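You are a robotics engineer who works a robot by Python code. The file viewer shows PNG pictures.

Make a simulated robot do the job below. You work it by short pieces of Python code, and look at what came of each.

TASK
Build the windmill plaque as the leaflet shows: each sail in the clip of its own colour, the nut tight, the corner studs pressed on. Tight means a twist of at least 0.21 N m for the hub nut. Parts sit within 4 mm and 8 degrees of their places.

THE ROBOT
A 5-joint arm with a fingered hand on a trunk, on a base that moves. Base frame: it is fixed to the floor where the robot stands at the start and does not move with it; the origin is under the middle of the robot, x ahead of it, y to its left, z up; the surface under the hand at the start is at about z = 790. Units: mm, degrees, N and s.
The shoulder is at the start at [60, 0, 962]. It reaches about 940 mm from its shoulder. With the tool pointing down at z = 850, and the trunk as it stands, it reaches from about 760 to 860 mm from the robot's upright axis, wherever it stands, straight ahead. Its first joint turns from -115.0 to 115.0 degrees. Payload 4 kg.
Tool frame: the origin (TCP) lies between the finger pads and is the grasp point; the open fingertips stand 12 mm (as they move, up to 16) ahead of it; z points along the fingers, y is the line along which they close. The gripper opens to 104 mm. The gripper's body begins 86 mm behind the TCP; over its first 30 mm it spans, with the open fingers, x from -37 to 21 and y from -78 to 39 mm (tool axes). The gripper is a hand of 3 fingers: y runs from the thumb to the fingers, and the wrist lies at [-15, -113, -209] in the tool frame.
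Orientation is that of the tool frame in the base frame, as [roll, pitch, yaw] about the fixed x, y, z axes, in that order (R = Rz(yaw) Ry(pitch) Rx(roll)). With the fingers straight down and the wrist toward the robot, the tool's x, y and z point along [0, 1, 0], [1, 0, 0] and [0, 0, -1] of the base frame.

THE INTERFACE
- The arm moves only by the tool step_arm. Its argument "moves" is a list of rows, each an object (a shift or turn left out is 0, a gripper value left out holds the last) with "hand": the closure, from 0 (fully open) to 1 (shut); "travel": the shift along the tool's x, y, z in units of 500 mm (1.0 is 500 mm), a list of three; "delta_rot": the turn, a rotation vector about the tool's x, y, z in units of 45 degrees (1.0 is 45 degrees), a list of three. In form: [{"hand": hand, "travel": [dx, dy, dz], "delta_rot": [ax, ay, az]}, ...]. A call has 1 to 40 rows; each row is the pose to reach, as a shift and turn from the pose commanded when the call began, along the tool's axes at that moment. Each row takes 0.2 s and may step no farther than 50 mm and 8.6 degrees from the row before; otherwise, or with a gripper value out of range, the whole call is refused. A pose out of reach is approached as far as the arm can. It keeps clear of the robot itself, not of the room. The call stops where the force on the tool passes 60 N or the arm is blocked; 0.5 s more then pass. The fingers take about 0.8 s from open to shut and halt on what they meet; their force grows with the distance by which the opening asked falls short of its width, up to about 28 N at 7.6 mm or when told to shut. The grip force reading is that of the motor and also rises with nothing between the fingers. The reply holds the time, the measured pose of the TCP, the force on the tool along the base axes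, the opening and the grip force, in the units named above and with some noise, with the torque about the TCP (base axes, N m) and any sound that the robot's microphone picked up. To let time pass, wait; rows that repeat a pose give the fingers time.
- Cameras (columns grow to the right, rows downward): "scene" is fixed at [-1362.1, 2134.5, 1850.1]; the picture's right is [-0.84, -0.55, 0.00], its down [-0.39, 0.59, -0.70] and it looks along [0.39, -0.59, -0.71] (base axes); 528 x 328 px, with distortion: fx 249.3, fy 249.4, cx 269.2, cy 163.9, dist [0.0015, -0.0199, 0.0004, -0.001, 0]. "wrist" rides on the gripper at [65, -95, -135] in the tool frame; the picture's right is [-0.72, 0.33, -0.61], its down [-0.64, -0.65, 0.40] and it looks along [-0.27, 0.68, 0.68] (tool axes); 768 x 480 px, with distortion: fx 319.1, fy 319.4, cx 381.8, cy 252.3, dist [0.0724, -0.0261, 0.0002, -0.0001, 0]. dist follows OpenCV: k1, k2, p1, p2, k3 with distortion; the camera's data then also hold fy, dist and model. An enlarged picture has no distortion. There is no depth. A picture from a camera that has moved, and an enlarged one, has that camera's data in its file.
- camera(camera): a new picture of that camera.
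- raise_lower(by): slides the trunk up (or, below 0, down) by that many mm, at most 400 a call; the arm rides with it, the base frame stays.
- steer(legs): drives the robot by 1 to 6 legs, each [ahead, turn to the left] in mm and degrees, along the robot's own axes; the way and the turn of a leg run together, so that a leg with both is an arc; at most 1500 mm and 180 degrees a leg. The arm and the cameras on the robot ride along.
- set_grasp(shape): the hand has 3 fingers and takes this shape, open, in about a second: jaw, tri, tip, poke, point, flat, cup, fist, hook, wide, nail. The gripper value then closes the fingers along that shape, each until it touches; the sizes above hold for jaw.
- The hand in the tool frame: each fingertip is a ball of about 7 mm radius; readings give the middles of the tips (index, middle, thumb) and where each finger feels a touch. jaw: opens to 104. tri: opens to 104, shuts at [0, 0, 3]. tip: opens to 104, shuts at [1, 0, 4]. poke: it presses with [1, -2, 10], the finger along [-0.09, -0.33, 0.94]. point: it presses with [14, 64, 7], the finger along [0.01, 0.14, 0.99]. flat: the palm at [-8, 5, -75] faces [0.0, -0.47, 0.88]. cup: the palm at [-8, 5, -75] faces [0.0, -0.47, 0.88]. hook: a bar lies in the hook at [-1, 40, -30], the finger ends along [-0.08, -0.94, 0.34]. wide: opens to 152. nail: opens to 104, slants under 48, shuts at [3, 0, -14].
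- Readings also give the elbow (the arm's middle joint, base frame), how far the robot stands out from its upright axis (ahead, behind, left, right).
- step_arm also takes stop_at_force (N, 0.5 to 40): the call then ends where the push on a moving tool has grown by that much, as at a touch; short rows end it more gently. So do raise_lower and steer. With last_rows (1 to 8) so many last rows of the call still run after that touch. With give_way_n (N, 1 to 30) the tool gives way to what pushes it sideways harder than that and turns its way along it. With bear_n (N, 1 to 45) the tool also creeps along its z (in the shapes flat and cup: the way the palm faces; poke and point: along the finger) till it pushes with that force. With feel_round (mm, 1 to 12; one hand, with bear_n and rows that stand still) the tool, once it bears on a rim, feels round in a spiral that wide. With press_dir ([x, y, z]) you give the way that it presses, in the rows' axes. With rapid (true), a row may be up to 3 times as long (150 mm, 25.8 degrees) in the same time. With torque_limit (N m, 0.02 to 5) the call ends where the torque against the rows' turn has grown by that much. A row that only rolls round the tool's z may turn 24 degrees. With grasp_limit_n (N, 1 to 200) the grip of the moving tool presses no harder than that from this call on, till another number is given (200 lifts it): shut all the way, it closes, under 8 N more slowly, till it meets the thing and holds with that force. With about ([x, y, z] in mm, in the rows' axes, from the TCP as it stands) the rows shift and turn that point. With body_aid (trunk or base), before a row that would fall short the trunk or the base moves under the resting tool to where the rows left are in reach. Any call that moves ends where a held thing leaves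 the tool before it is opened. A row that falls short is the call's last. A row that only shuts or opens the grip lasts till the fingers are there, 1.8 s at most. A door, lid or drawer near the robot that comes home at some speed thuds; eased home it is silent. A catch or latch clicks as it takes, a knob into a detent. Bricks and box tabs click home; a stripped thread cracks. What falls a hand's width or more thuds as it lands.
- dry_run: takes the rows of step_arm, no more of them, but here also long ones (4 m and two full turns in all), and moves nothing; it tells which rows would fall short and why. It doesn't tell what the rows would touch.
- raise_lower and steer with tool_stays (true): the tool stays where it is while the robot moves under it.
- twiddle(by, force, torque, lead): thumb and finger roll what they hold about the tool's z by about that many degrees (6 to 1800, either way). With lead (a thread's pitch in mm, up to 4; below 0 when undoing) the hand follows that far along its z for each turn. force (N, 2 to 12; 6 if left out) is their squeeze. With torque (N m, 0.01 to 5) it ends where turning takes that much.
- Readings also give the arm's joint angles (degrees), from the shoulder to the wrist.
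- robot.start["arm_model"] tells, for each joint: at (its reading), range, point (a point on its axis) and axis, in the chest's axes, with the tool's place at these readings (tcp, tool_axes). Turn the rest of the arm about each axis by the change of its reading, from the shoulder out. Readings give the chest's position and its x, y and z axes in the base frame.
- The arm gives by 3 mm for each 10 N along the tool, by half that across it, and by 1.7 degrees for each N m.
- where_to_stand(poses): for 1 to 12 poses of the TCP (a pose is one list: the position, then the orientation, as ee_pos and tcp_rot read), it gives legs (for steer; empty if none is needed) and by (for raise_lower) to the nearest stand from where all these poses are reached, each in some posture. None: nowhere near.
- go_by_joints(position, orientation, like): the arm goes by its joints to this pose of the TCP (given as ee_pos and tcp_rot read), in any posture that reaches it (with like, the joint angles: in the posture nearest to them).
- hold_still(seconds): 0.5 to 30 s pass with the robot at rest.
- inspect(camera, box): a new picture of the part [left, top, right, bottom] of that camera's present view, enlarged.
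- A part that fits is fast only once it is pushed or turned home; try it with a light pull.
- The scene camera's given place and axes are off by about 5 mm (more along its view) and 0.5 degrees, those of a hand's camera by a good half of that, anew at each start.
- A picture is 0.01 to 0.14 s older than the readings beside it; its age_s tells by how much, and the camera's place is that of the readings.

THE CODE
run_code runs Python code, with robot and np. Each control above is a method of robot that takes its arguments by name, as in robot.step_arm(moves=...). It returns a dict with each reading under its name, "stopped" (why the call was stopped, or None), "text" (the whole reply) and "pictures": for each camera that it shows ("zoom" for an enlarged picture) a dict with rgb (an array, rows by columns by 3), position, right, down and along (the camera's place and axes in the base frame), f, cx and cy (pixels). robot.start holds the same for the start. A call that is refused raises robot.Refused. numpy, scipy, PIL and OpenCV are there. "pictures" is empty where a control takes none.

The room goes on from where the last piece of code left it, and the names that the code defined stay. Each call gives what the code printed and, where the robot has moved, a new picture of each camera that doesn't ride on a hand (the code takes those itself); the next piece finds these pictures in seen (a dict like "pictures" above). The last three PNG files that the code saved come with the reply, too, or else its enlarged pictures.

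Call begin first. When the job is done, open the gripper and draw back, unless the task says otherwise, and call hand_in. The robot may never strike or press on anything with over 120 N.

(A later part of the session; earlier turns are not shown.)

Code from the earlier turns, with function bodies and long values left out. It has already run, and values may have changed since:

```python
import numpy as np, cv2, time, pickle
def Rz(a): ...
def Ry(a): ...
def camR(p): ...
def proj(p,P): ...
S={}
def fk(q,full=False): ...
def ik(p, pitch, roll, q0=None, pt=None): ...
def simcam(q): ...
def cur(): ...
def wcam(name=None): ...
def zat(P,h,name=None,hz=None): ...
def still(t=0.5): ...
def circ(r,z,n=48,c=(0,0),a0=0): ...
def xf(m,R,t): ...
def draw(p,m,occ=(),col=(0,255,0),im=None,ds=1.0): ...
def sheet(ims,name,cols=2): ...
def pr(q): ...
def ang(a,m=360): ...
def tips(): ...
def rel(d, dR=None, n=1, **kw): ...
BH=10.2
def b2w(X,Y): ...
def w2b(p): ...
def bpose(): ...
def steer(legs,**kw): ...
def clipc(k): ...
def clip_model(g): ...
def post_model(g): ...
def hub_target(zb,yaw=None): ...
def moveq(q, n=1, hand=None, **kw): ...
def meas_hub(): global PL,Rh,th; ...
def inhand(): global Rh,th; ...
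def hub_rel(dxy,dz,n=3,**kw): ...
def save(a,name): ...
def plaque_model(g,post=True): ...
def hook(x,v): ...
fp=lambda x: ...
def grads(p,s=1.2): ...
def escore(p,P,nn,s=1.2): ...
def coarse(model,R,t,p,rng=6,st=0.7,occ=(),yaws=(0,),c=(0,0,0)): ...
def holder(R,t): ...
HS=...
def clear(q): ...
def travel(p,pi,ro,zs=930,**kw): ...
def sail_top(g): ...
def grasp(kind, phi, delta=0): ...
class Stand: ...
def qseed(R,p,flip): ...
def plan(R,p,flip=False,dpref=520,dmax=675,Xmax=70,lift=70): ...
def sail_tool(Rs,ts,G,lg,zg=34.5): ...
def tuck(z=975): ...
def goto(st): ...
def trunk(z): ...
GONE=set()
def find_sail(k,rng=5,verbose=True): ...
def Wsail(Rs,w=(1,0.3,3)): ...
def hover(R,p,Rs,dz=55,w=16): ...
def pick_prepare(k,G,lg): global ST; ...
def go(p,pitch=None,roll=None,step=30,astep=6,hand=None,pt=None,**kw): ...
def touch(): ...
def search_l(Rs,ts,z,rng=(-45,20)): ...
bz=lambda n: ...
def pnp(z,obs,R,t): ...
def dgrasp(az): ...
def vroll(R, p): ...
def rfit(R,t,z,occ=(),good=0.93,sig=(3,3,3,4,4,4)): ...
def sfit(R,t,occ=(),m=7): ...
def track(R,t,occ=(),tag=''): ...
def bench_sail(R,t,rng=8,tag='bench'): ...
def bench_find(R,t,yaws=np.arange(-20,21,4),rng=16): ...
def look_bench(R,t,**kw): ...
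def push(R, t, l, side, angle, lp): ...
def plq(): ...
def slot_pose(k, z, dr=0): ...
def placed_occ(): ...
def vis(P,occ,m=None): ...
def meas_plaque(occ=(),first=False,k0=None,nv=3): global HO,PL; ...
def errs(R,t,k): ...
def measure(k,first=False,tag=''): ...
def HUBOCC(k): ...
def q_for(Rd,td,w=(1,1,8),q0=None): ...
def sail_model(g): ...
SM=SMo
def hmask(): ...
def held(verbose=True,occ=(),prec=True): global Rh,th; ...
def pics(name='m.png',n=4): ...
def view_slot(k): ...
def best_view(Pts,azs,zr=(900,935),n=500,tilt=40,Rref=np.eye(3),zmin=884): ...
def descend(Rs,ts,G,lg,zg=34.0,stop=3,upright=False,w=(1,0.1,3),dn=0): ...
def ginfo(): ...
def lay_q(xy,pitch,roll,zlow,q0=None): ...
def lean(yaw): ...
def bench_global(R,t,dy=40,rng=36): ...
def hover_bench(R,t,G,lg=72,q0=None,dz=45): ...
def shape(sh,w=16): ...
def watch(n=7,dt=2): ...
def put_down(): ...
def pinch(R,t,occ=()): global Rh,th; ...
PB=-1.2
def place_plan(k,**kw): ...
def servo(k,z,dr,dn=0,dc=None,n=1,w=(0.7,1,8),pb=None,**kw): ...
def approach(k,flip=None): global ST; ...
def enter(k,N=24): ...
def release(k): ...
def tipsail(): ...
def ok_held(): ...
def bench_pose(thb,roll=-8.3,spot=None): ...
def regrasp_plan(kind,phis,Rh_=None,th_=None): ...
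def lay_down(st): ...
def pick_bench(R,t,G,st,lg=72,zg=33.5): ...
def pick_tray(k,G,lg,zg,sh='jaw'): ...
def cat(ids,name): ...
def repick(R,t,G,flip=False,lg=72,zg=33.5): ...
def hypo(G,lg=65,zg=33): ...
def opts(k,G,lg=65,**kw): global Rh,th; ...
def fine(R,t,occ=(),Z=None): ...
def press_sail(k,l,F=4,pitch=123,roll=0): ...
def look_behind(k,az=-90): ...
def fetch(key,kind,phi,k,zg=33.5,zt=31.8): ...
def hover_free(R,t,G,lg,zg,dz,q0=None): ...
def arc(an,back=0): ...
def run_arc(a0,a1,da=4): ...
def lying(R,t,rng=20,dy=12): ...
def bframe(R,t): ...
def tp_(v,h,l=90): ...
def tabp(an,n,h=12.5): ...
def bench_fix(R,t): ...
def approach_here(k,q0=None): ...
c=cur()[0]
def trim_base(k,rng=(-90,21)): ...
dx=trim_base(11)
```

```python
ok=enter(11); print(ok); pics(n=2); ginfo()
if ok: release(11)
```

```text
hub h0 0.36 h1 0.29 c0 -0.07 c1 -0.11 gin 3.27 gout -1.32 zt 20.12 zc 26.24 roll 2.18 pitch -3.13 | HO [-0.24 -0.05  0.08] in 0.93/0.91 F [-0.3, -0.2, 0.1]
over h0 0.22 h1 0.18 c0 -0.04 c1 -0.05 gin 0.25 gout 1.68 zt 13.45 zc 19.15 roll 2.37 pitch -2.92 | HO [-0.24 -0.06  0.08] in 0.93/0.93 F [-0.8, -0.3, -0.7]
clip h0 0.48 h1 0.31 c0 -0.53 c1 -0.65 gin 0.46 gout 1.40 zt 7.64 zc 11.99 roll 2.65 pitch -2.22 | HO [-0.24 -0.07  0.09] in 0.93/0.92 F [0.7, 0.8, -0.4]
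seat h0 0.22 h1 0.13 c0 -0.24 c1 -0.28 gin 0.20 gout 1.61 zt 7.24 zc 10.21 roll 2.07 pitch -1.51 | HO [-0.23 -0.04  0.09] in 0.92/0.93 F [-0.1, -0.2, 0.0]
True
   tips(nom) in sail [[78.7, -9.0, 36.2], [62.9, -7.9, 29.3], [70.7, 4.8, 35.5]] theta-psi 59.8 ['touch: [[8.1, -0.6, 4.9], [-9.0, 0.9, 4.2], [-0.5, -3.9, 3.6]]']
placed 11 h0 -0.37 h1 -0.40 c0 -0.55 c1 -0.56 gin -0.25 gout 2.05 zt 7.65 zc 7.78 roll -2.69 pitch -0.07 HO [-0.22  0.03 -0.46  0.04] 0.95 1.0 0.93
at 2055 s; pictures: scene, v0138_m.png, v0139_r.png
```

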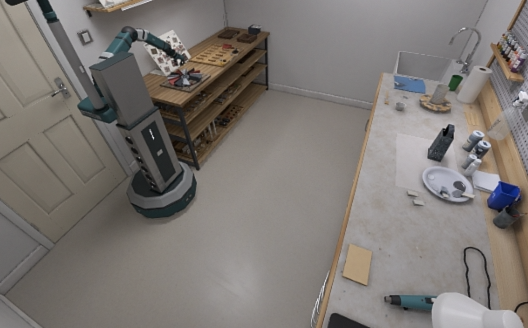

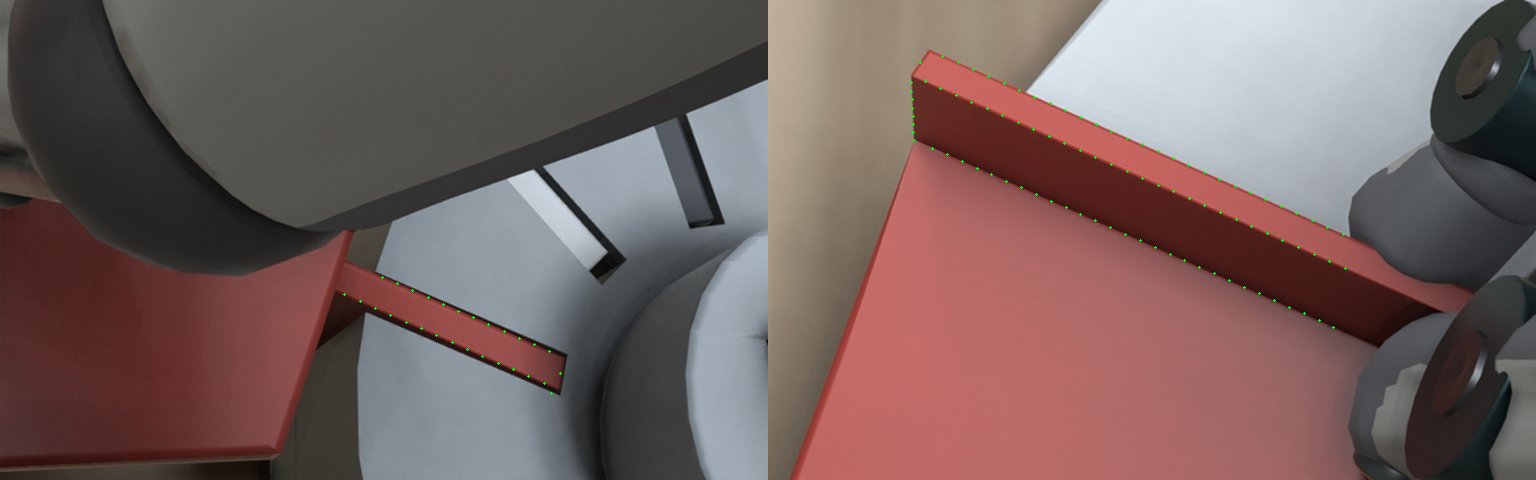

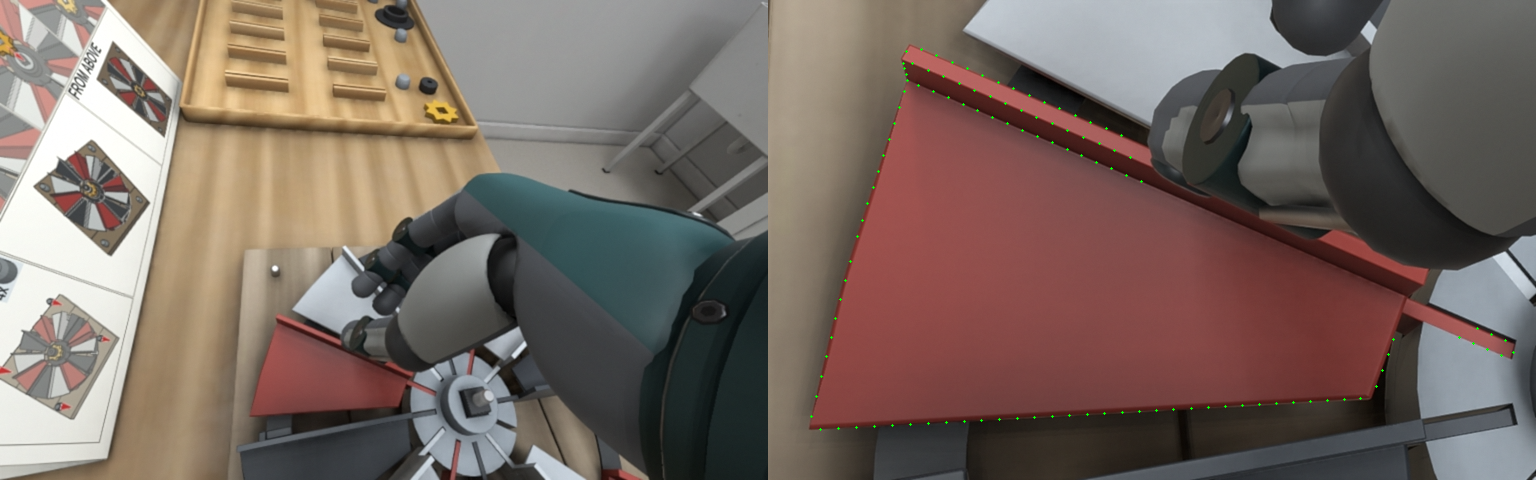

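```python
tuck(); print(S['q'],[l for l in S['r']['text'].split('\n') if l.startswith('stands')])
steer([[-(w2b(bpose())[0]-5),0]]); print(w2b(bpose()))
shape('jaw'); G=grasp('T',25,13); LG=66
Rs,ts,i,im=pick_prepare('N5',G,LG)
sheet([wcam(),im],'p.png')
```

```text
[ 85.8  17.7 135.9 -11.2  44.9] ['stands out: [286.0, 286.0, 326.0, 501.0]']
[  -6.96 1430.64]
Stand(b=[ 17. 475.] h=0.0 z=1110) -50.299703168725046 [50.3  64.97 61.71 20.53 49.49]
base [-63.2  466.5   10.24] bench frame [ 20.41 470.32]
err [ 0.01 -0.11  0.  ]
N5 [524.78  14.23 796.33] [-2.28 -0.05 11.39] 0.92 0.044 210
at 2085 s; pictures: scene, v0140_p.png
```

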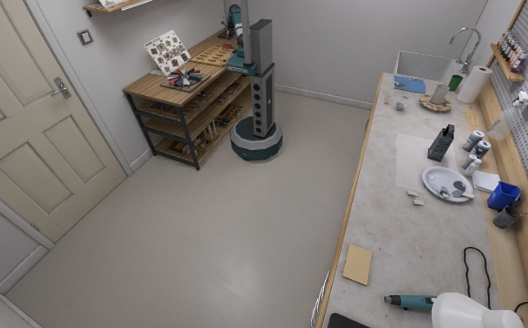

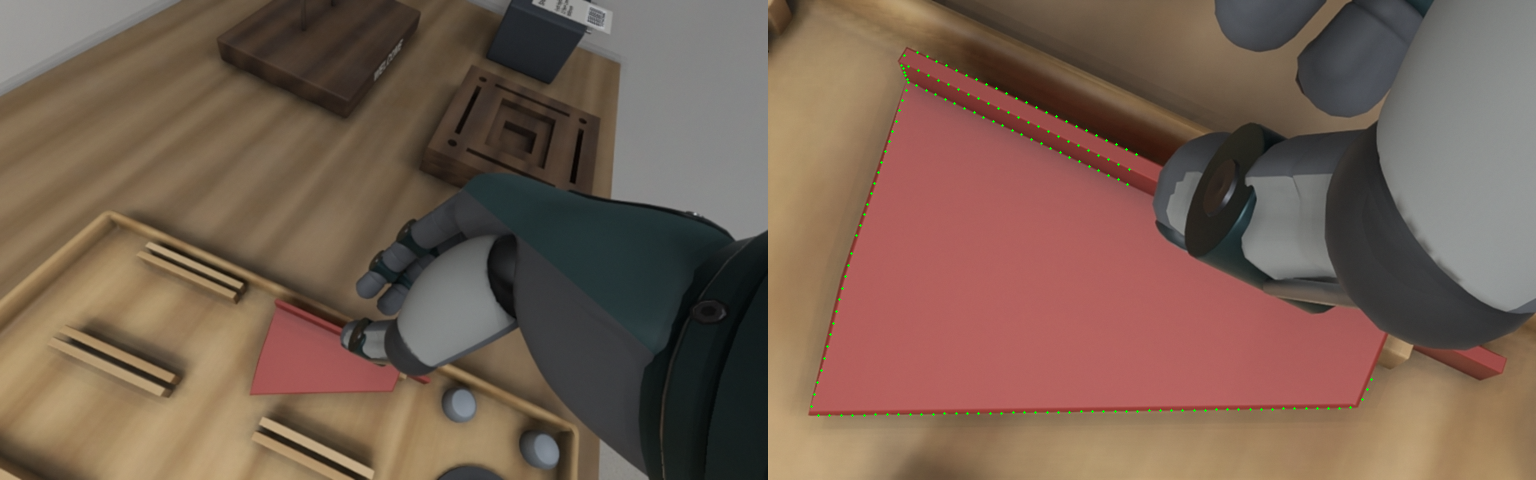

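```python
r=descend(Rs,ts,G,LG,32.0,upright=True,w=(1,0.3,3)); R,t,im=track(Rs,ts,tag='down')
im=pinch(R,t); held(); ginfo(); ok_held(); assert tipsail()[:,2].max()<37
P,_=cur(); r=go(P+[0,0,21],step=3,stop_at_force=7); print(r['stopped']); R,t,z=held(); ginfo(); GONE.add('N5')
OP=regrasp_plan('T',[-6])
for o in OP[:5]: print(round(o[0],1),o[1:3],o[3],round(o[3].psi),o[3].q.round(),o[4],round(o[4].psi),o[4].q.round(),o[5:])
sheet([im,draw(z,xf(SM,R,t),ds=2)],'p.png')
```

```text
down: tips [[71.5, -13.5, 30.0], [55.7, -12.3, 24.5], [65.9, 15.6, 36.4]] [ 0.01 -0.07  0.  ] False [0.3, 0.0, -0.1] []
down moved [-0.11  0.2   0.38] rpy [-2.34 -0.86 11.57] in 0.99 tips [[71.7, -13.7, 29.5], [55.9, -12.5, 24.3], [66.3, 15.4, 36.0]] w 16.6 0.1
pinched moved [-0.31 -0.37  1.1 ] rpy [-1.52 -0.92 11.61] in 0.97 tips [[72.6, -6.2, 33.1], [56.0, -7.8, 25.8], [65.8, 6.1, 35.3]] w 5.5 10.3
['touch: [[4.6, 3.1, 4.0], [-11.0, 3.6, 4.2], [1.1, -1.3, 0.5]]']
held: shift [-0.11 -0.09 -0.28] turn [0.47 0.09 0.08] rpy [-1.05 -0.83 11.69] in 0.97 w 5.5 10.3 F [0.2, -2.0, 1.2]
   tips(nom) in sail [[71.9, -6.7, 32.8], [56.7, -5.0, 26.3], [66.0, 6.7, 35.1]] theta-psi 51.6 ['touch: [[4.6, 3.1, 4.0], [-11.0, 3.6, 4.2], [1.1, -1.3, 0.5]]']
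None
held: shift [-0.15  2.23  0.39] turn [ 8.56 -0.43  4.22] rpy [ 7.92 -1.14 15.78] in 0.97 w 5.2 10.5 F [0.6, 0.1, -0.1]
   tips(nom) in sail [[71.5, -7.5, 33.5], [56.4, -5.7, 26.9], [66.7, 6.5, 33.9]] theta-psi 62.9 ['touch: [[5.4, 2.2, 3.2], [-12.0, 4.4, 4.0], [-0.4, -0.7, 2.3]]']
2.9 (66, -6) Stand(b=[-186.  426.] h=0.0 z=1110) 1 [ -1.  49. 103. -15.  38.] Stand(b=[-98. 782.] h=0.0 z=1110) -31 [ 31.  48. 103. -17.  -8.] (False, False)
3.0 (72, -6) Stand(b=[-178.  362.] h=0.0 z=1110) 7 [ -7.  49. 103. -15.  38.] Stand(b=[-128.  725.] h=0.0 z=1110) -25 [ 25.  48. 103. -17.  -8.] (False, False)
3.1 (60, -6) Stand(b=[-188.  490.] h=0.0 z=1110) -5 [  5.  49. 103. -15.  38.] Stand(b=[-63. 836.] h=0.0 z=1110) -37 [ 37.  48. 104. -17.  -8.] (False, False)
3.3 (78, -6) Stand(b=[-164.  298.] h=0.0 z=1110) 13 [-13.  49. 103. -15.  38.] Stand(b=[-152.  665.] h=0.0 z=1110) -19 [ 19.  48. 103. -17.  -8.] (False, False)
3.6 (54, -6) Stand(b=[-182.  555.] h=0.0 z=1110) -11 [ 11.  49. 103. -15.  38.] Stand(b=[-22. 885.] h=0.0 z=1110) -43 [ 43.  48. 104. -17.  -8.] (False, False)
at 2094 s; pictures: scene, v0141_p.png
```

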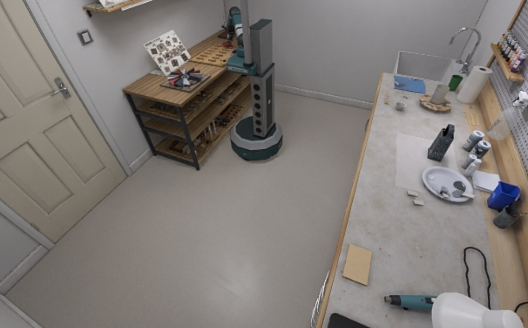

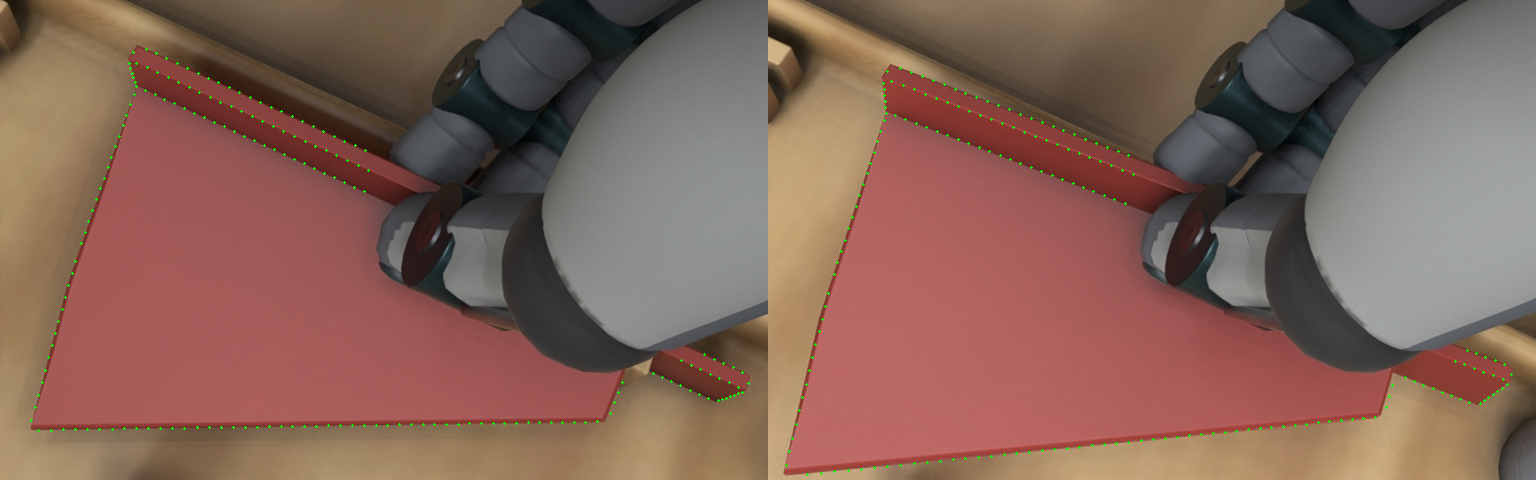

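```python
R,t,im1=lay_down(OP[0][3]); R,t,_=bench_fix(R,t)
G=grasp('T',-6); Rg,p=sail_tool(R,t,G,72); st=plan(Rg,p,False,lift=60,Xmax=20,dpref=480); print(st,st.psi,st.q)
tuck(); shape('tri'); goto(st); trunk(st.z)
print('hover err',hover_bench(R,t,G,72,st.q)); R,t,im=bench_sail(R,t,6); R,t,_=bench_fix(R,t)
descend(R,t,G,72,33.0); still(); R,t,ims=bench_fix(R,t); print(((tips()-t)@R).round(1).tolist())
sheet([im1,im]+ims,'p.png')
```

```text
base [-256.8   389.4    10.47] bench frame [-183.78  428.72]
held: shift [0.89 0.28 0.44] turn [-0.   -1.61  1.89] rpy [ 7.74 -3.01 17.71] in 0.97 w 4.9 10.2 F [-0.7, -0.6, -0.4]
   tips(nom) in sail [[70.7, -8.0, 32.9], [55.5, -5.6, 26.7], [66.4, 6.1, 33.4]] theta-psi 66.6 ['touch: [[5.7, 2.1, 2.4], [-12.4, 3.8, 4.4], [0.1, -0.6, 2.4]]']
lay [ -0.1   48.1  103.29 -14.06  35.71] (np.float64(810.4775095239862), np.float64(221.8094436439121))
held: shift [ 0.24 -0.3  -0.33] turn [ 0.44  0.25 -0.8 ] rpy [-4.78  0.11 78.56] in 0.96 w 3.4 9.9 F [-0.3, -0.7, 0.3]
bench [399.87 484.11 791.19] [479.28 405.65] [-8.26  0.89 77.98] 0.97
fix [399.84 483.98 791.14  78.39] 1.0
Stand(b=[-111.  763.] h=0.0 z=1110) -28.510202013108653 [ 28.5   47.49 103.51 -16.65  -8.32]
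base [-244.9   732.6     9.31] bench frame [-111.3   764.39]
hover err [-0.   -0.02  0.  ]
bench [399.36 482.82 790.71] [478.55 404.46] [-8.61 -0.33 78.6 ] 0.97
fix [399.44 482.27 790.26  78.39] 1.0
down: tips [[82.1, -15.5, 31.5], [63.4, -14.9, 33.3], [73.4, 15.4, 33.0]] [ 0.    0.11 -0.  ] False [0.7, -0.3, 0.6] []
fix [399.54 482.05 790.45  78.31] 1.0
[[82.3, -15.3, 31.4], [63.6, -14.7, 33.2], [73.6, 15.6, 32.9]]
at 2135 s; pictures: scene, v0142_p.png
```

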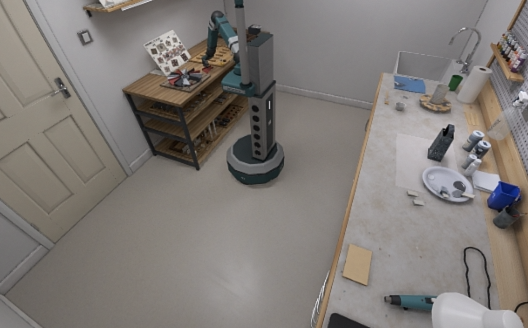

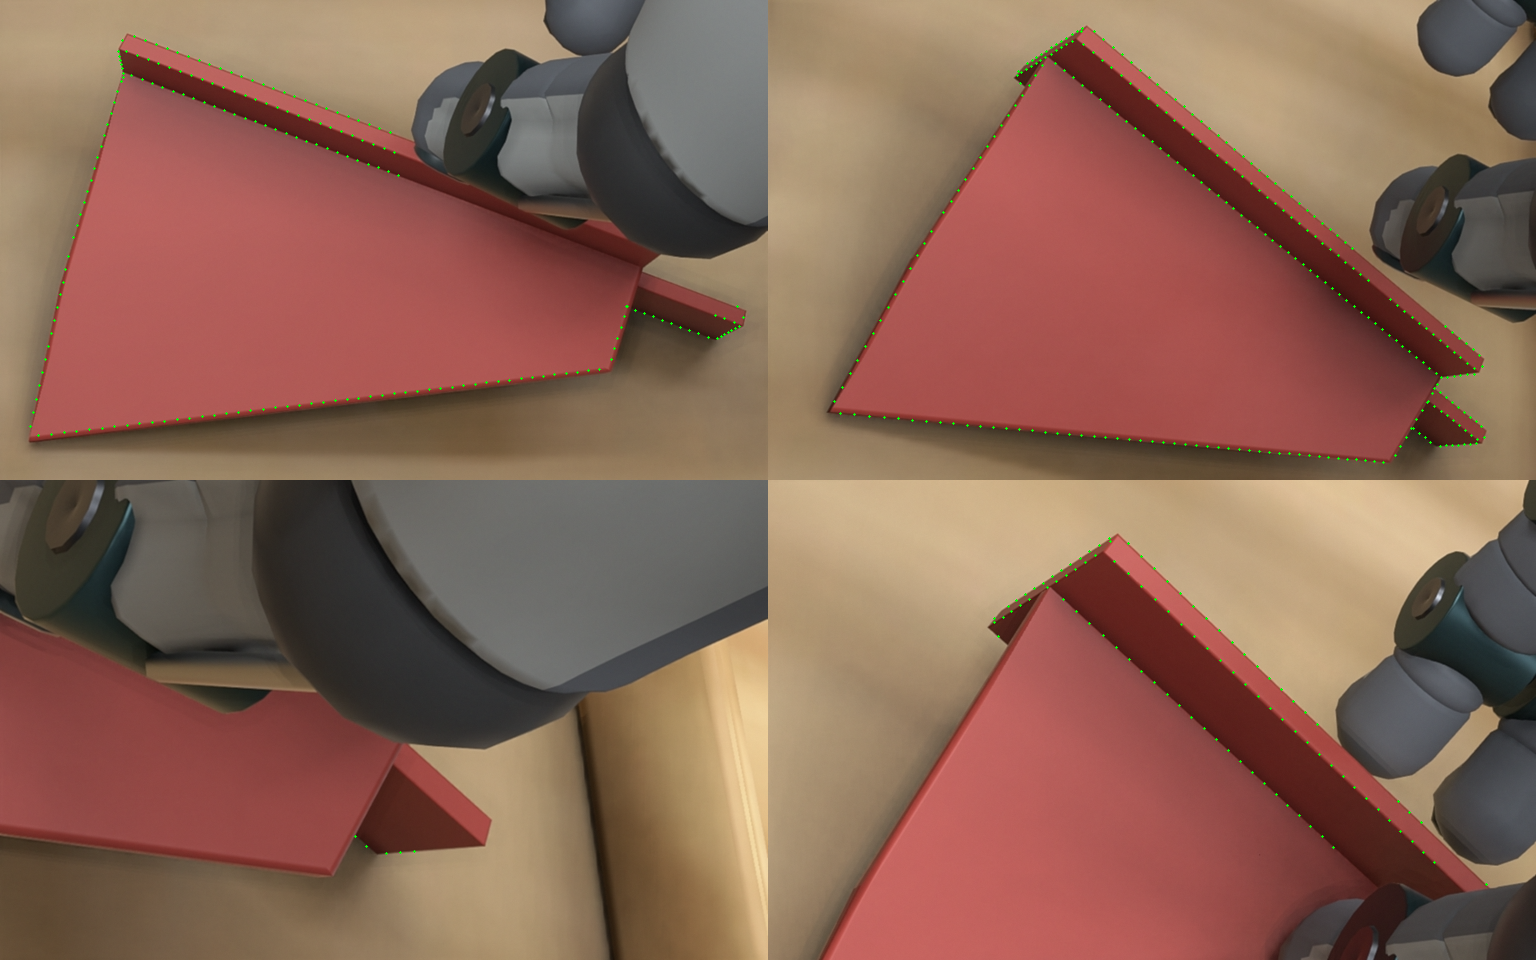

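```python
im=pinch(R,t); rel([0,0,6],n=2); held(); ginfo(); ok_held(); go(cur()[0]+[0,0,60]); held(); ginfo(); ok_held()
sts=place_plan(5); print(sts); assert sts[0] and w2b(sts[0].xy)[1]<1000
approach(5,0); pics(); ginfo()
```

```text
pinched moved [ 0.15 -0.14  0.08] rpy [-8.53  0.19 74.05] in 0.93 tips [[82.4, -6.2, 31.2], [64.6, -6.4, 34.8], [71.7, 7.5, 33.3]] w 0.0 10.3
['touch: [[8.7, 2.1, 4.6], [-7.9, 0.0, 2.4], [0.4, -3.8, 5.1]]']
held: shift [-0.28  0.29  0.81] turn [-0.31  0.28  4.52] rpy [-8.7   1.07 78.41] in 0.94 w 0.0 9.9 F [-0.6, 0.2, 0.0]
   tips(nom) in sail [[81.2, -8.2, 32.3], [63.9, -8.1, 33.9], [72.9, 5.4, 34.7]] theta-psi 96.8 ['touch: [[9.1, 1.5, 5.5], [-9.2, 1.5, 2.8], [0.7, -3.0, 3.9]]']
held: shift [ 0.02 -0.    0.05] turn [ 0.02 -0.04  0.3 ] rpy [-8.75  1.16 78.78] in 0.92 w 0.0 10.6 F [-0.6, 0.0, -0.5]
   tips(nom) in sail [[81.1, -8.2, 32.2], [63.9, -8.1, 33.9], [72.9, 5.3, 34.7]] theta-psi 97.2 ['touch: [[9.0, 1.3, 5.6], [-9.4, 1.2, 3.2], [-0.1, -3.1, 4.7]]']
[Stand(b=[ 19. 198.] h=0.0 z=1110), None]
Stand(b=[ 19. 198.] h=0.0 z=1110) 54.8 [-54.77  54.16  76.57  12.74  -6.31]
base [-11.7  197.9   10.42] bench frame [ 23.53 196.84]
held: shift [ 0.03 -0.44  0.18] turn [-0.22 -0.43  2.19] rpy [-9.03  1.09 82.01] in 0.92 w 0.0 10.2 F [0.1, 0.0, -0.1]
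held: shift [-0.4  -0.36 -0.04] turn [ 0.39 -0.16  1.77] rpy [  0.13  -3.71 162.26] in 0.89 w 0.0 10.1 F [-0.2, 0.1, -0.2]
 h0 1.39 h1 1.87 c0 3.90 c1 4.33 gin 5.35 gout -3.21 zt 74.52 zc 81.75 roll 0.15 pitch -3.70 | HO [0.47 0.32 0.1 ] in 0.92/0.87 F [-0.2, 0.1, -0.2]
ik err [-0.46 -3.2   0.03]
   tips(nom) in sail [[81.1, -8.5, 32.0], [63.9, -7.1, 33.8], [73.8, 5.6, 34.5]] theta-psi 101.8 ['touch: [[8.2, 0.6, 3.8], [-8.9, 2.2, 3.2], [-0.2, -1.9, 3.2]]']
Stand(b=[ 19. 284.] h=0.0 z=1110) 50.3 [-50.32  44.8   95.69   2.8   -7.23]
base [-32.1 282.1  10.1] bench frame [ 18.36 283.33]
held: shift [ 0.63 -0.84  0.33] turn [-1.3  -1.2   0.82] rpy [ -1.33  -4.87 162.78] in 0.88 w 0.0 9.7 F [-0.3, -0.1, 0.6]
held: shift [0.24 0.14 0.34] turn [-0.3  -0.48  0.34] rpy [ -0.66  -3.6  161.44] in 0.92 w 0.0 9.9 F [0.9, 0.4, 0.4]
 h0 0.20 h1 0.46 c0 1.37 c1 1.60 gin 5.05 gout -2.86 zt 75.45 zc 82.59 roll -0.69 pitch -3.65 | HO [0.55 0.25 0.07] in 0.92/0.86 F [0.9, 0.4, 0.4]
ik err [-0.82 -2.63  0.03]
   tips(nom) in sail [[80.3, -8.5, 30.5], [63.2, -6.9, 32.9], [73.4, 5.7, 33.6]] theta-psi 105.8 ['touch: [[8.7, 1.1, 3.7], [-9.1, 3.0, 3.4], [0.3, -1.7, 2.6]]']
Stand(b=[-12. 317.] h=0.0 z=1110) 46.4 [-46.38  44.57  95.72   4.24 -10.68]
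base [-68.1  310.     9.56] bench frame [-12.13 317.16]
held: shift [-0.89  0.01  0.01] turn [ 0.08  1.82 -3.06] rpy [ -0.37  -1.99 157.69] in 0.94 w 0.0 9.3 F [0.2, 0.3, 0.0]
held: shift [-0.25 -0.2  -0.23] turn [ 0.15  0.55 -0.72] rpy [  0.92   2.75 160.06] in 0.92 w 0.0 10.1 F [0.2, -0.3, -0.7]
 h0 0.94 h1 0.78 c0 -0.24 c1 -0.34 gin 2.79 gout -0.70 zt 80.37 zc 74.97 roll 0.93 pitch 2.76 | HO [0.54 0.23 0.11] in 0.92/0.84 F [0.2, -0.3, -0.7]
ik err [ 2.17  4.18 -0.04]
   tips(nom) in sail [[81.5, -7.2, 31.4], [64.3, -6.7, 33.1], [73.6, 6.5, 34.2]] theta-psi 98.7 ['touch: [[8.6, 2.6, 3.8], [-6.9, 3.3, 5.8], [0.4, -2.3, 3.3]]']
 h0 -0.00 h1 -0.34 c0 -2.88 c1 -3.17 gin 1.78 gout 0.50 zt 44.17 zc 35.31 roll 2.37 pitch 4.54 | HO [ 0.67  0.57 -0.03] in 0.93/0.86 F [-0.3, -0.8, -0.3]
 h0 1.25 h1 1.38 c0 1.59 c1 1.73 gin 4.83 gout -2.19 zt 28.38 zc 18.04 roll 4.11 pitch 5.29 | HO [0.81 0.31 0.12] in 0.94/0.83 F [0.6, -0.9, 0.6]
   tips(nom) in sail [[82.2, -6.5, 32.5], [65.0, -6.3, 33.7], [74.0, 7.1, 34.7]] theta-psi 94.9 ['touch: [[9.0, 1.7, 4.8], [-9.7, 2.4, 4.5], [-1.1, -0.9, 4.1]]']
at 2185 s; pictures: scene, v0143_m.png
```

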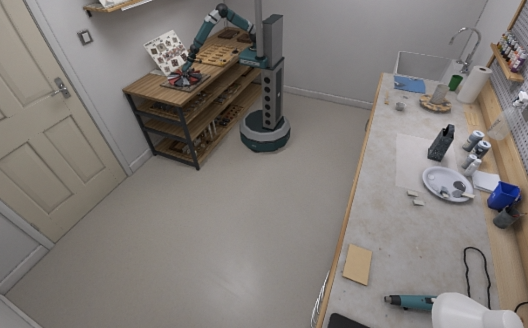

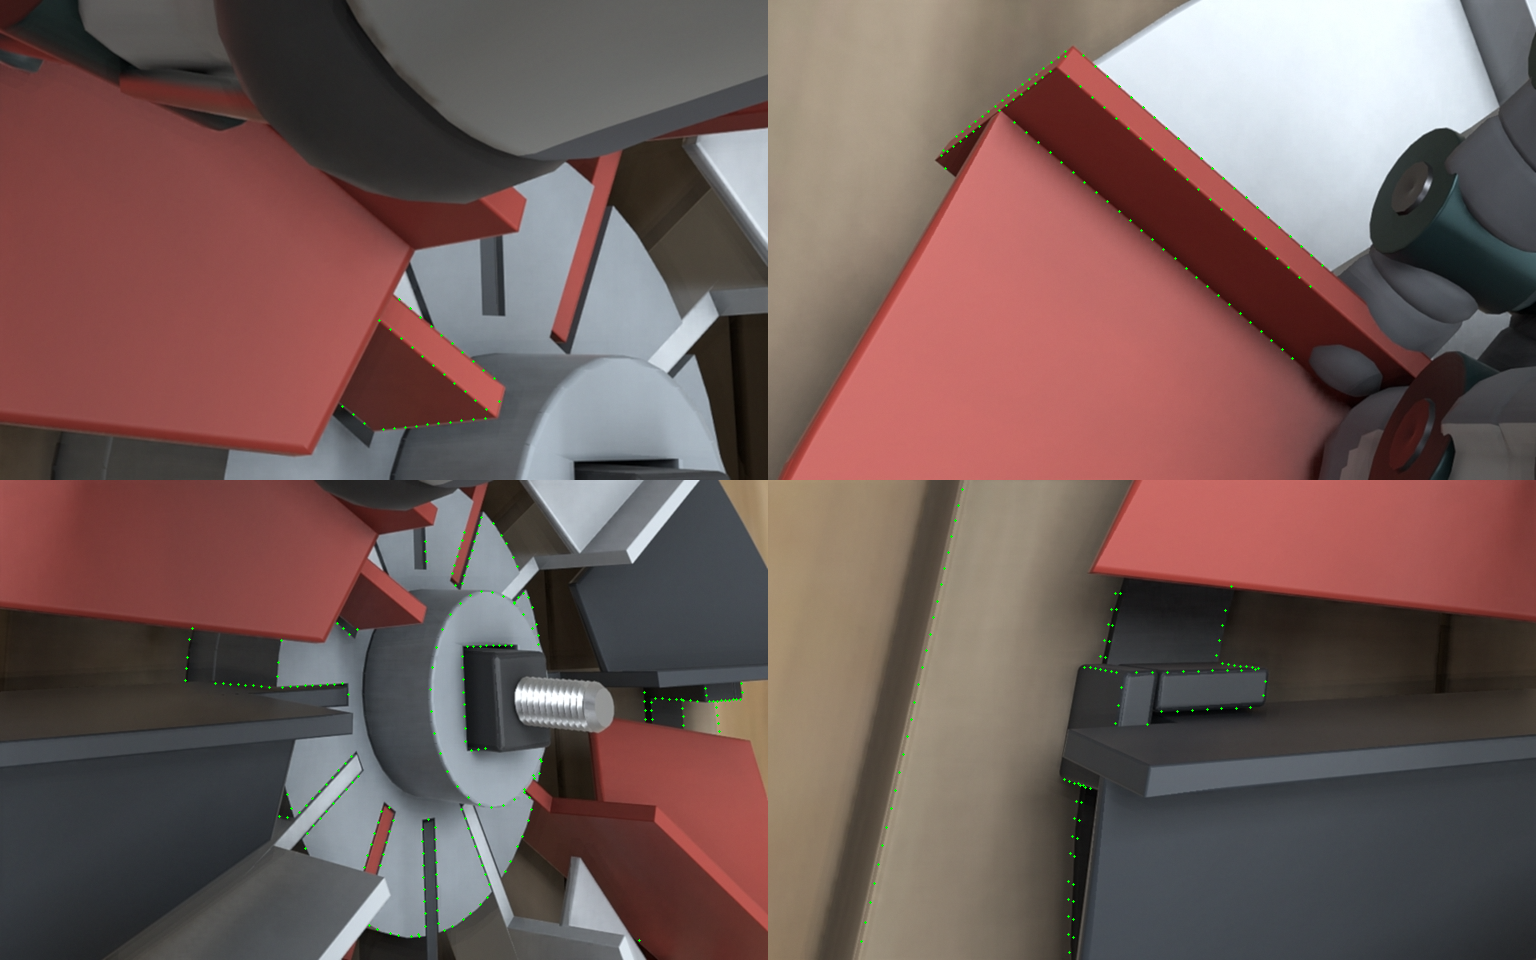

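```python
go(cur()[0]+[0,0,15],step=5); go(cur()[0]+[0,0,45])
for n in range(5): still(2); held(False); ginfo()
print(place_plan(5))
```

```text
tips(nom) in sail [[81.7, -7.2, 31.7], [64.5, -6.5, 33.4], [74.0, 6.6, 34.3]] theta-psi 99.1 ['touch: [[9.5, 2.3, 4.3], [-10.4, 3.7, 5.1], [-1.2, -1.2, 5.0]]']
   tips(nom) in sail [[81.6, -6.9, 31.8], [64.4, -6.4, 33.5], [73.7, 6.8, 34.3]] theta-psi 98.6 ['touch: [[8.8, 1.8, 3.8], [-9.5, 2.1, 4.9], [-0.3, -0.9, 4.5]]']
   tips(nom) in sail [[81.6, -6.9, 31.8], [64.4, -6.4, 33.5], [73.7, 6.9, 34.4]] theta-psi 98.5 ['touch: [[8.7, 1.8, 3.9], [-9.3, 2.7, 5.2], [-0.5, -0.8, 3.2]]']
   tips(nom) in sail [[80.3, -8.2, 30.4], [63.2, -7.4, 32.1], [72.7, 5.7, 33.0]] theta-psi 99.6 ['touch: [[8.8, 1.3, 4.2], [-7.4, 2.9, 4.6], [0.4, -1.4, 3.1]]']
   tips(nom) in sail [[80.3, -8.2, 30.4], [63.1, -7.4, 32.1], [72.7, 5.7, 33.0]] theta-psi 99.7 ['touch: [[9.3, 2.1, 4.3], [-8.0, 3.7, 5.4], [0.1, -0.7, 3.8]]']
[Stand(b=[ 18. 236.] h=0.0 z=1110), None]
at 2197 s; pictures: scene, 3298_zoom.png, 3299_zoom.png, 3300_zoom.png
```

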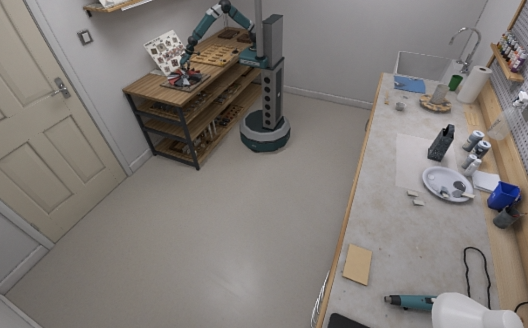

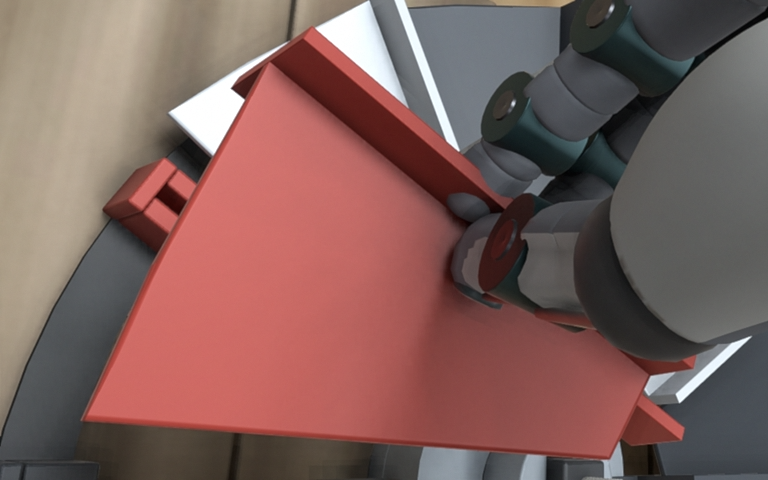

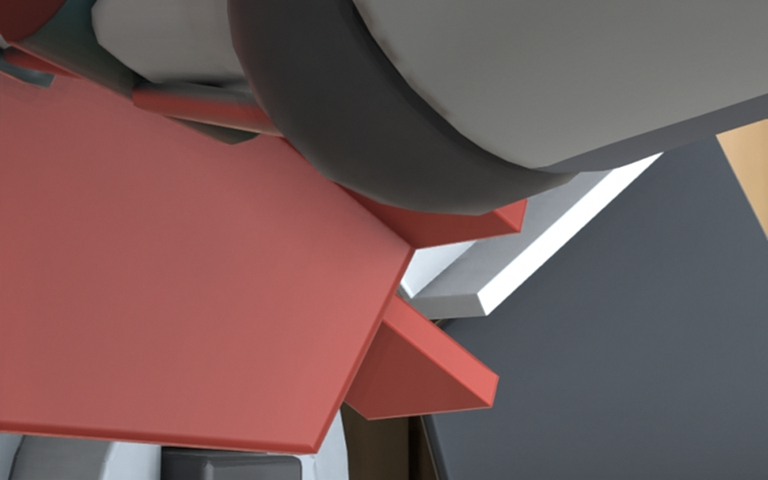

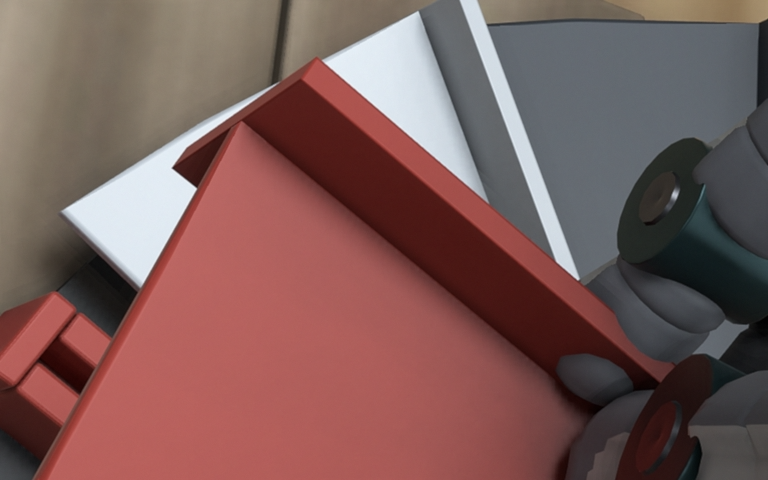

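```python
approach(5,0); pics(); ginfo()
```

```text
Stand(b=[ 18. 236.] h=0.0 z=1110) 52.7 [-52.69  50.05  85.26   8.64  -6.76]
base [-24.7  237.7    9.53] bench frame [ 17.78 238.32]
held: shift [-1.25 -1.23 -1.21] turn [ 0.17  0.   -1.09] rpy [  4.31   3.18 162.13] in 0.92 w 0.0 10.2 F [0.6, -1.0, 0.0]
held: shift [-0.06 -0.    0.14] turn [ 0.09  0.18 -0.07] rpy [  0.    -0.42 160.9 ] in 0.9 w 0.0 9.9 F [-0.5, -1.1, -0.2]
 h0 0.06 h1 0.17 c0 0.29 c1 0.40 gin 2.90 gout -0.89 zt 79.15 zc 79.97 roll 0.01 pitch -0.42 | HO [0.63 0.29 0.07] in 0.90/0.84 F [-0.5, -1.1, -0.2]
ik err [ 0.2   0.77 -0.01]
   tips(nom) in sail [[81.8, -6.5, 31.5], [64.5, -6.1, 33.2], [73.8, 7.1, 34.1]] theta-psi 98.2 ['touch: [[8.2, 3.1, 3.6], [-6.3, 2.8, 5.4], [0.2, -0.5, 3.9]]']
 h0 1.42 h1 1.33 c0 0.05 c1 -0.03 gin 3.41 gout -1.43 zt 41.88 zc 42.17 roll 0.83 pitch -0.15 | HO [ 0.73  0.52 -0.02] in 0.91/0.84 F [-0.3, 0.7, -0.3]
 h0 0.17 h1 0.16 c0 -0.55 c1 -0.54 gin 2.47 gout -0.21 zt 28.33 zc 27.35 roll 0.81 pitch 0.50 | HO [0.98 0.37 0.07] in 0.92/0.84 F [-0.4, 0.8, -0.4]
   tips(nom) in sail [[82.1, -5.8, 32.5], [64.9, -5.5, 34.0], [74.0, 7.8, 34.7]] theta-psi 96.4 ['touch: [[8.8, 3.3, 3.8], [-7.0, 2.7, 6.3], [0.3, -1.0, 4.1]]']
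at 2212 s; pictures: scene, v0144_m.png
```

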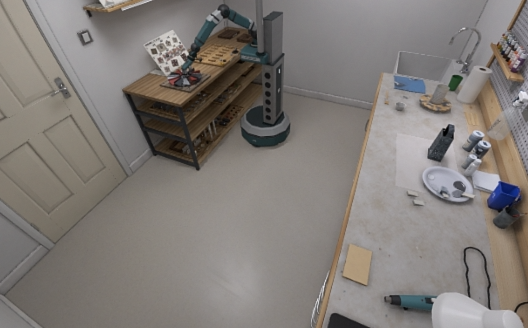

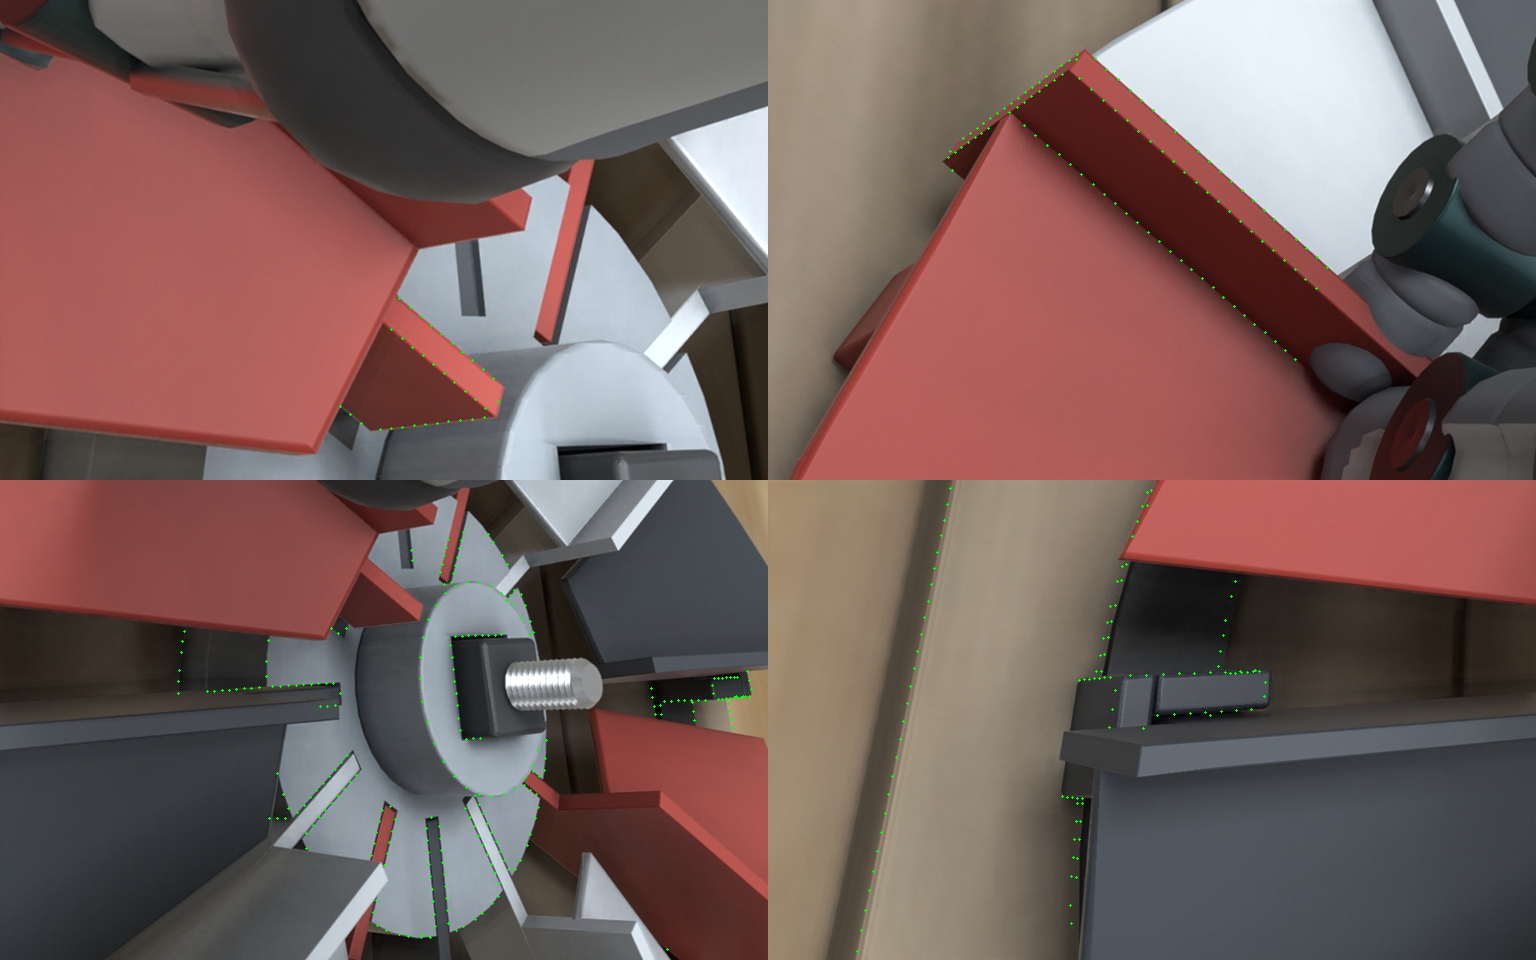

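```python
ok=enter(5); print(ok); pics(n=2); ginfo()
if ok: release(5)
```

```text
hub h0 -0.29 h1 -0.14 c0 -0.09 c1 0.05 gin 2.24 gout -0.02 zt 21.22 zc 19.70 roll 0.29 pitch 0.77 | HO [0.92 0.4  0.07] in 0.89/0.84 F [0.4, 0.2, 0.3]
over h0 -0.01 h1 0.10 c0 -0.16 c1 -0.07 gin 0.13 gout 2.03 zt 20.96 zc 19.37 roll 0.72 pitch 0.81 | HO [ 0.85  0.38 -0.  ] in 0.93/0.82 F [0.6, 0.2, 0.3]
   (force stop)
clip h0 0.23 h1 0.31 c0 0.07 c1 0.14 gin 1.42 gout 0.68 zt 16.02 zc 15.17 roll -0.80 pitch 0.43 | HO [0.77 0.35 0.04] in 0.94/0.83 F [0.6, 0.7, -0.4]
   (force stop)
seat h0 -0.20 h1 -0.09 c0 -0.11 c1 0.00 gin 1.07 gout 1.15 zt 7.59 zc 7.78 roll 0.52 pitch -0.10 | HO [0.89 0.31 0.08] in 0.92/0.85 F [2.6, -1.4, 1.4]
True
   tips(nom) in sail [[82.0, -6.6, 31.4], [64.8, -6.4, 33.2], [73.9, 6.9, 34.0]] theta-psi 97.8 ['touch: [[8.7, 2.9, 4.3], [-6.0, 3.7, 7.0], [0.3, -1.3, 3.6]]']
placed 5 h0 -0.73 h1 -0.62 c0 -0.58 c1 -0.47 gin 1.03 gout 1.14 zt 7.28 zc 7.76 roll -3.10 pitch -0.25 HO [ 0.81  0.29 -0.46  0.08] 0.97 1.0 0.88
at 2222 s; pictures: scene, v0145_m.png, v0146_r.png
```

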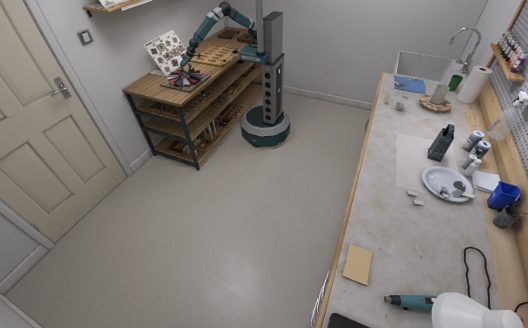

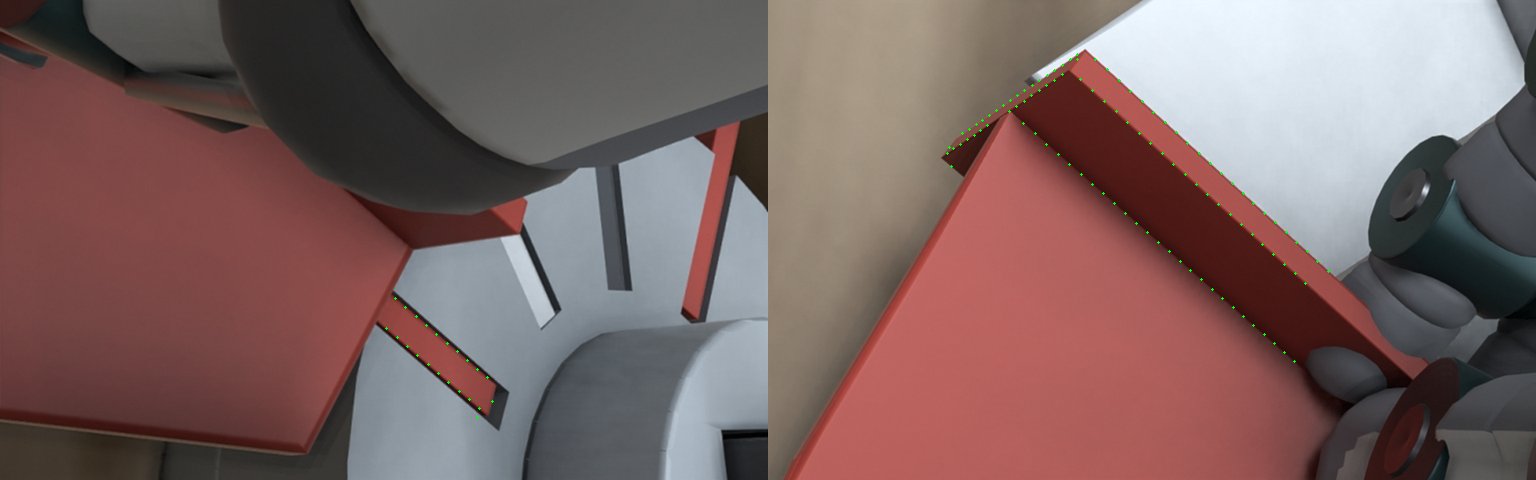

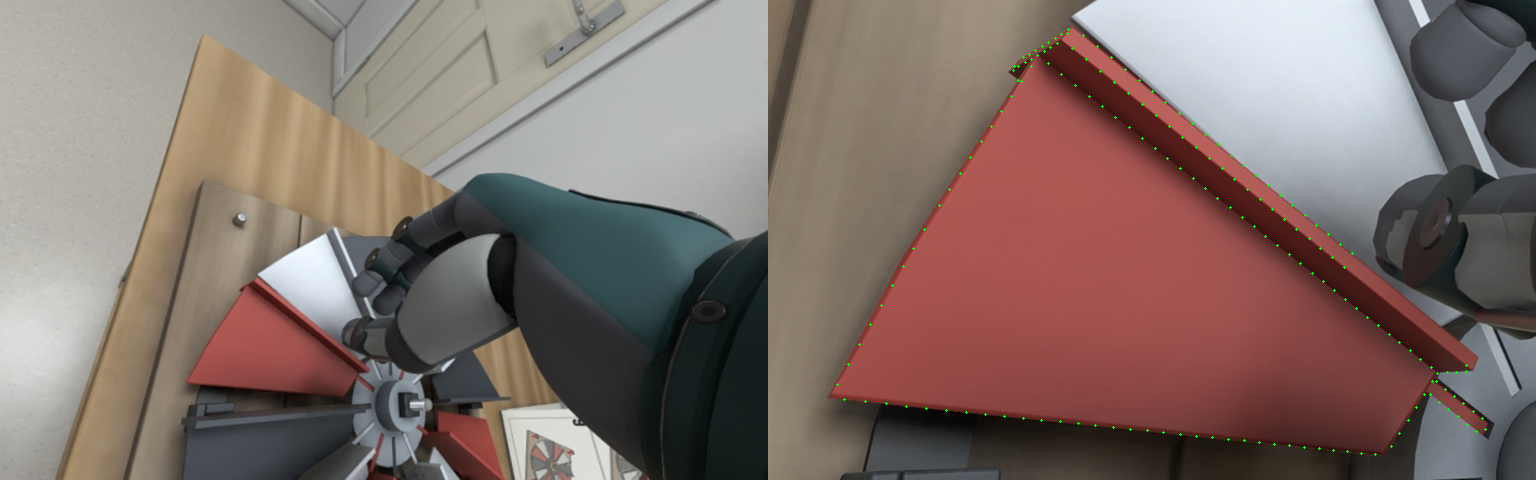

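```python
tuck(); goto(Stand(b2w(-20,700),BH,1110))
Rp,tp=plq()
Pts=np.array(circ(150,40,12))@Rp.T+tp
def find_views(Pts,azs,tilt,zr,n=2500,rad=260,zmin=900,ref=None):
    rng=np.random.default_rng(3); MK=hmask(); cS=Pts.mean(0); cands=[]; ref=Rz(BH) if ref is None else ref
    for it in range(n):
        p=cS+[rng.uniform(-rad,rad),rng.uniform(-rad,rad),0]; p[2]=rng.uniform(*zr); pi=rng.uniform(143,200); ro=rng.uniform(-150,150)
        q,ok=ik(p,pi,ro)
        if not ok or q[2]<20 or q[2]>140: continue
        c=simcam(q); uv=proj(c,Pts); Q=(Pts-c['position'])@camR(c).T
        if Q[:,2].min()<60 or uv.min()<5 or uv[:,0].max()>760 or uv[:,1].max()>475: continue
        if (MK[uv[:,1].astype(int),uv[:,0].astype(int)]==0).any(): continue
        cl=clear(q)
        if cl[0]<zmin or cl[1]<50: continue
        C=(HS[:,:3]@fk(q)[1].T+fk(q)[0])@Rz(BH)
        if C[:,0].max()>780: continue
        d=ref.T@(c['position']-cS); cands.append((np.degrees(np.arctan2(d[1],d[0])),np.degrees(np.arctan2(np.hypot(d[0],d[1]),d[2])),p,pi,ro,np.linalg.norm(d)))
    print(len(cands),'views')
    return [min(cands,key=lambda c:abs(ang(c[0]-az))*np.sin(np.radians(tilt))+abs(c[1]-tilt)+c[5]/30) for az in azs]
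vs=find_views(Pts,[180,90,-90],25,(980,1100))
for v in vs: print(round(v[0]),round(v[1]),v[2].round(),round(v[3]),round(v[4]),round(v[5]))
v=vs[0]; travel(v[2],v[3],v[4],zs=990); still()
z=zat(tp+[0,0,25],165,hz=25); sheet([wcam(),z],'p.png')
```

```text
base [-145.    691.8    10.64] bench frame [-20.2  706.54]
27 views
-180 27 [ 291.  717. 1089.] 150 10 435
64 20 [ 465.  997. 1081.] 191 -120 430
-86 13 [ 402.  678. 1075.] 180 22 397
at 2240 s; pictures: scene, v0147_p.png
```

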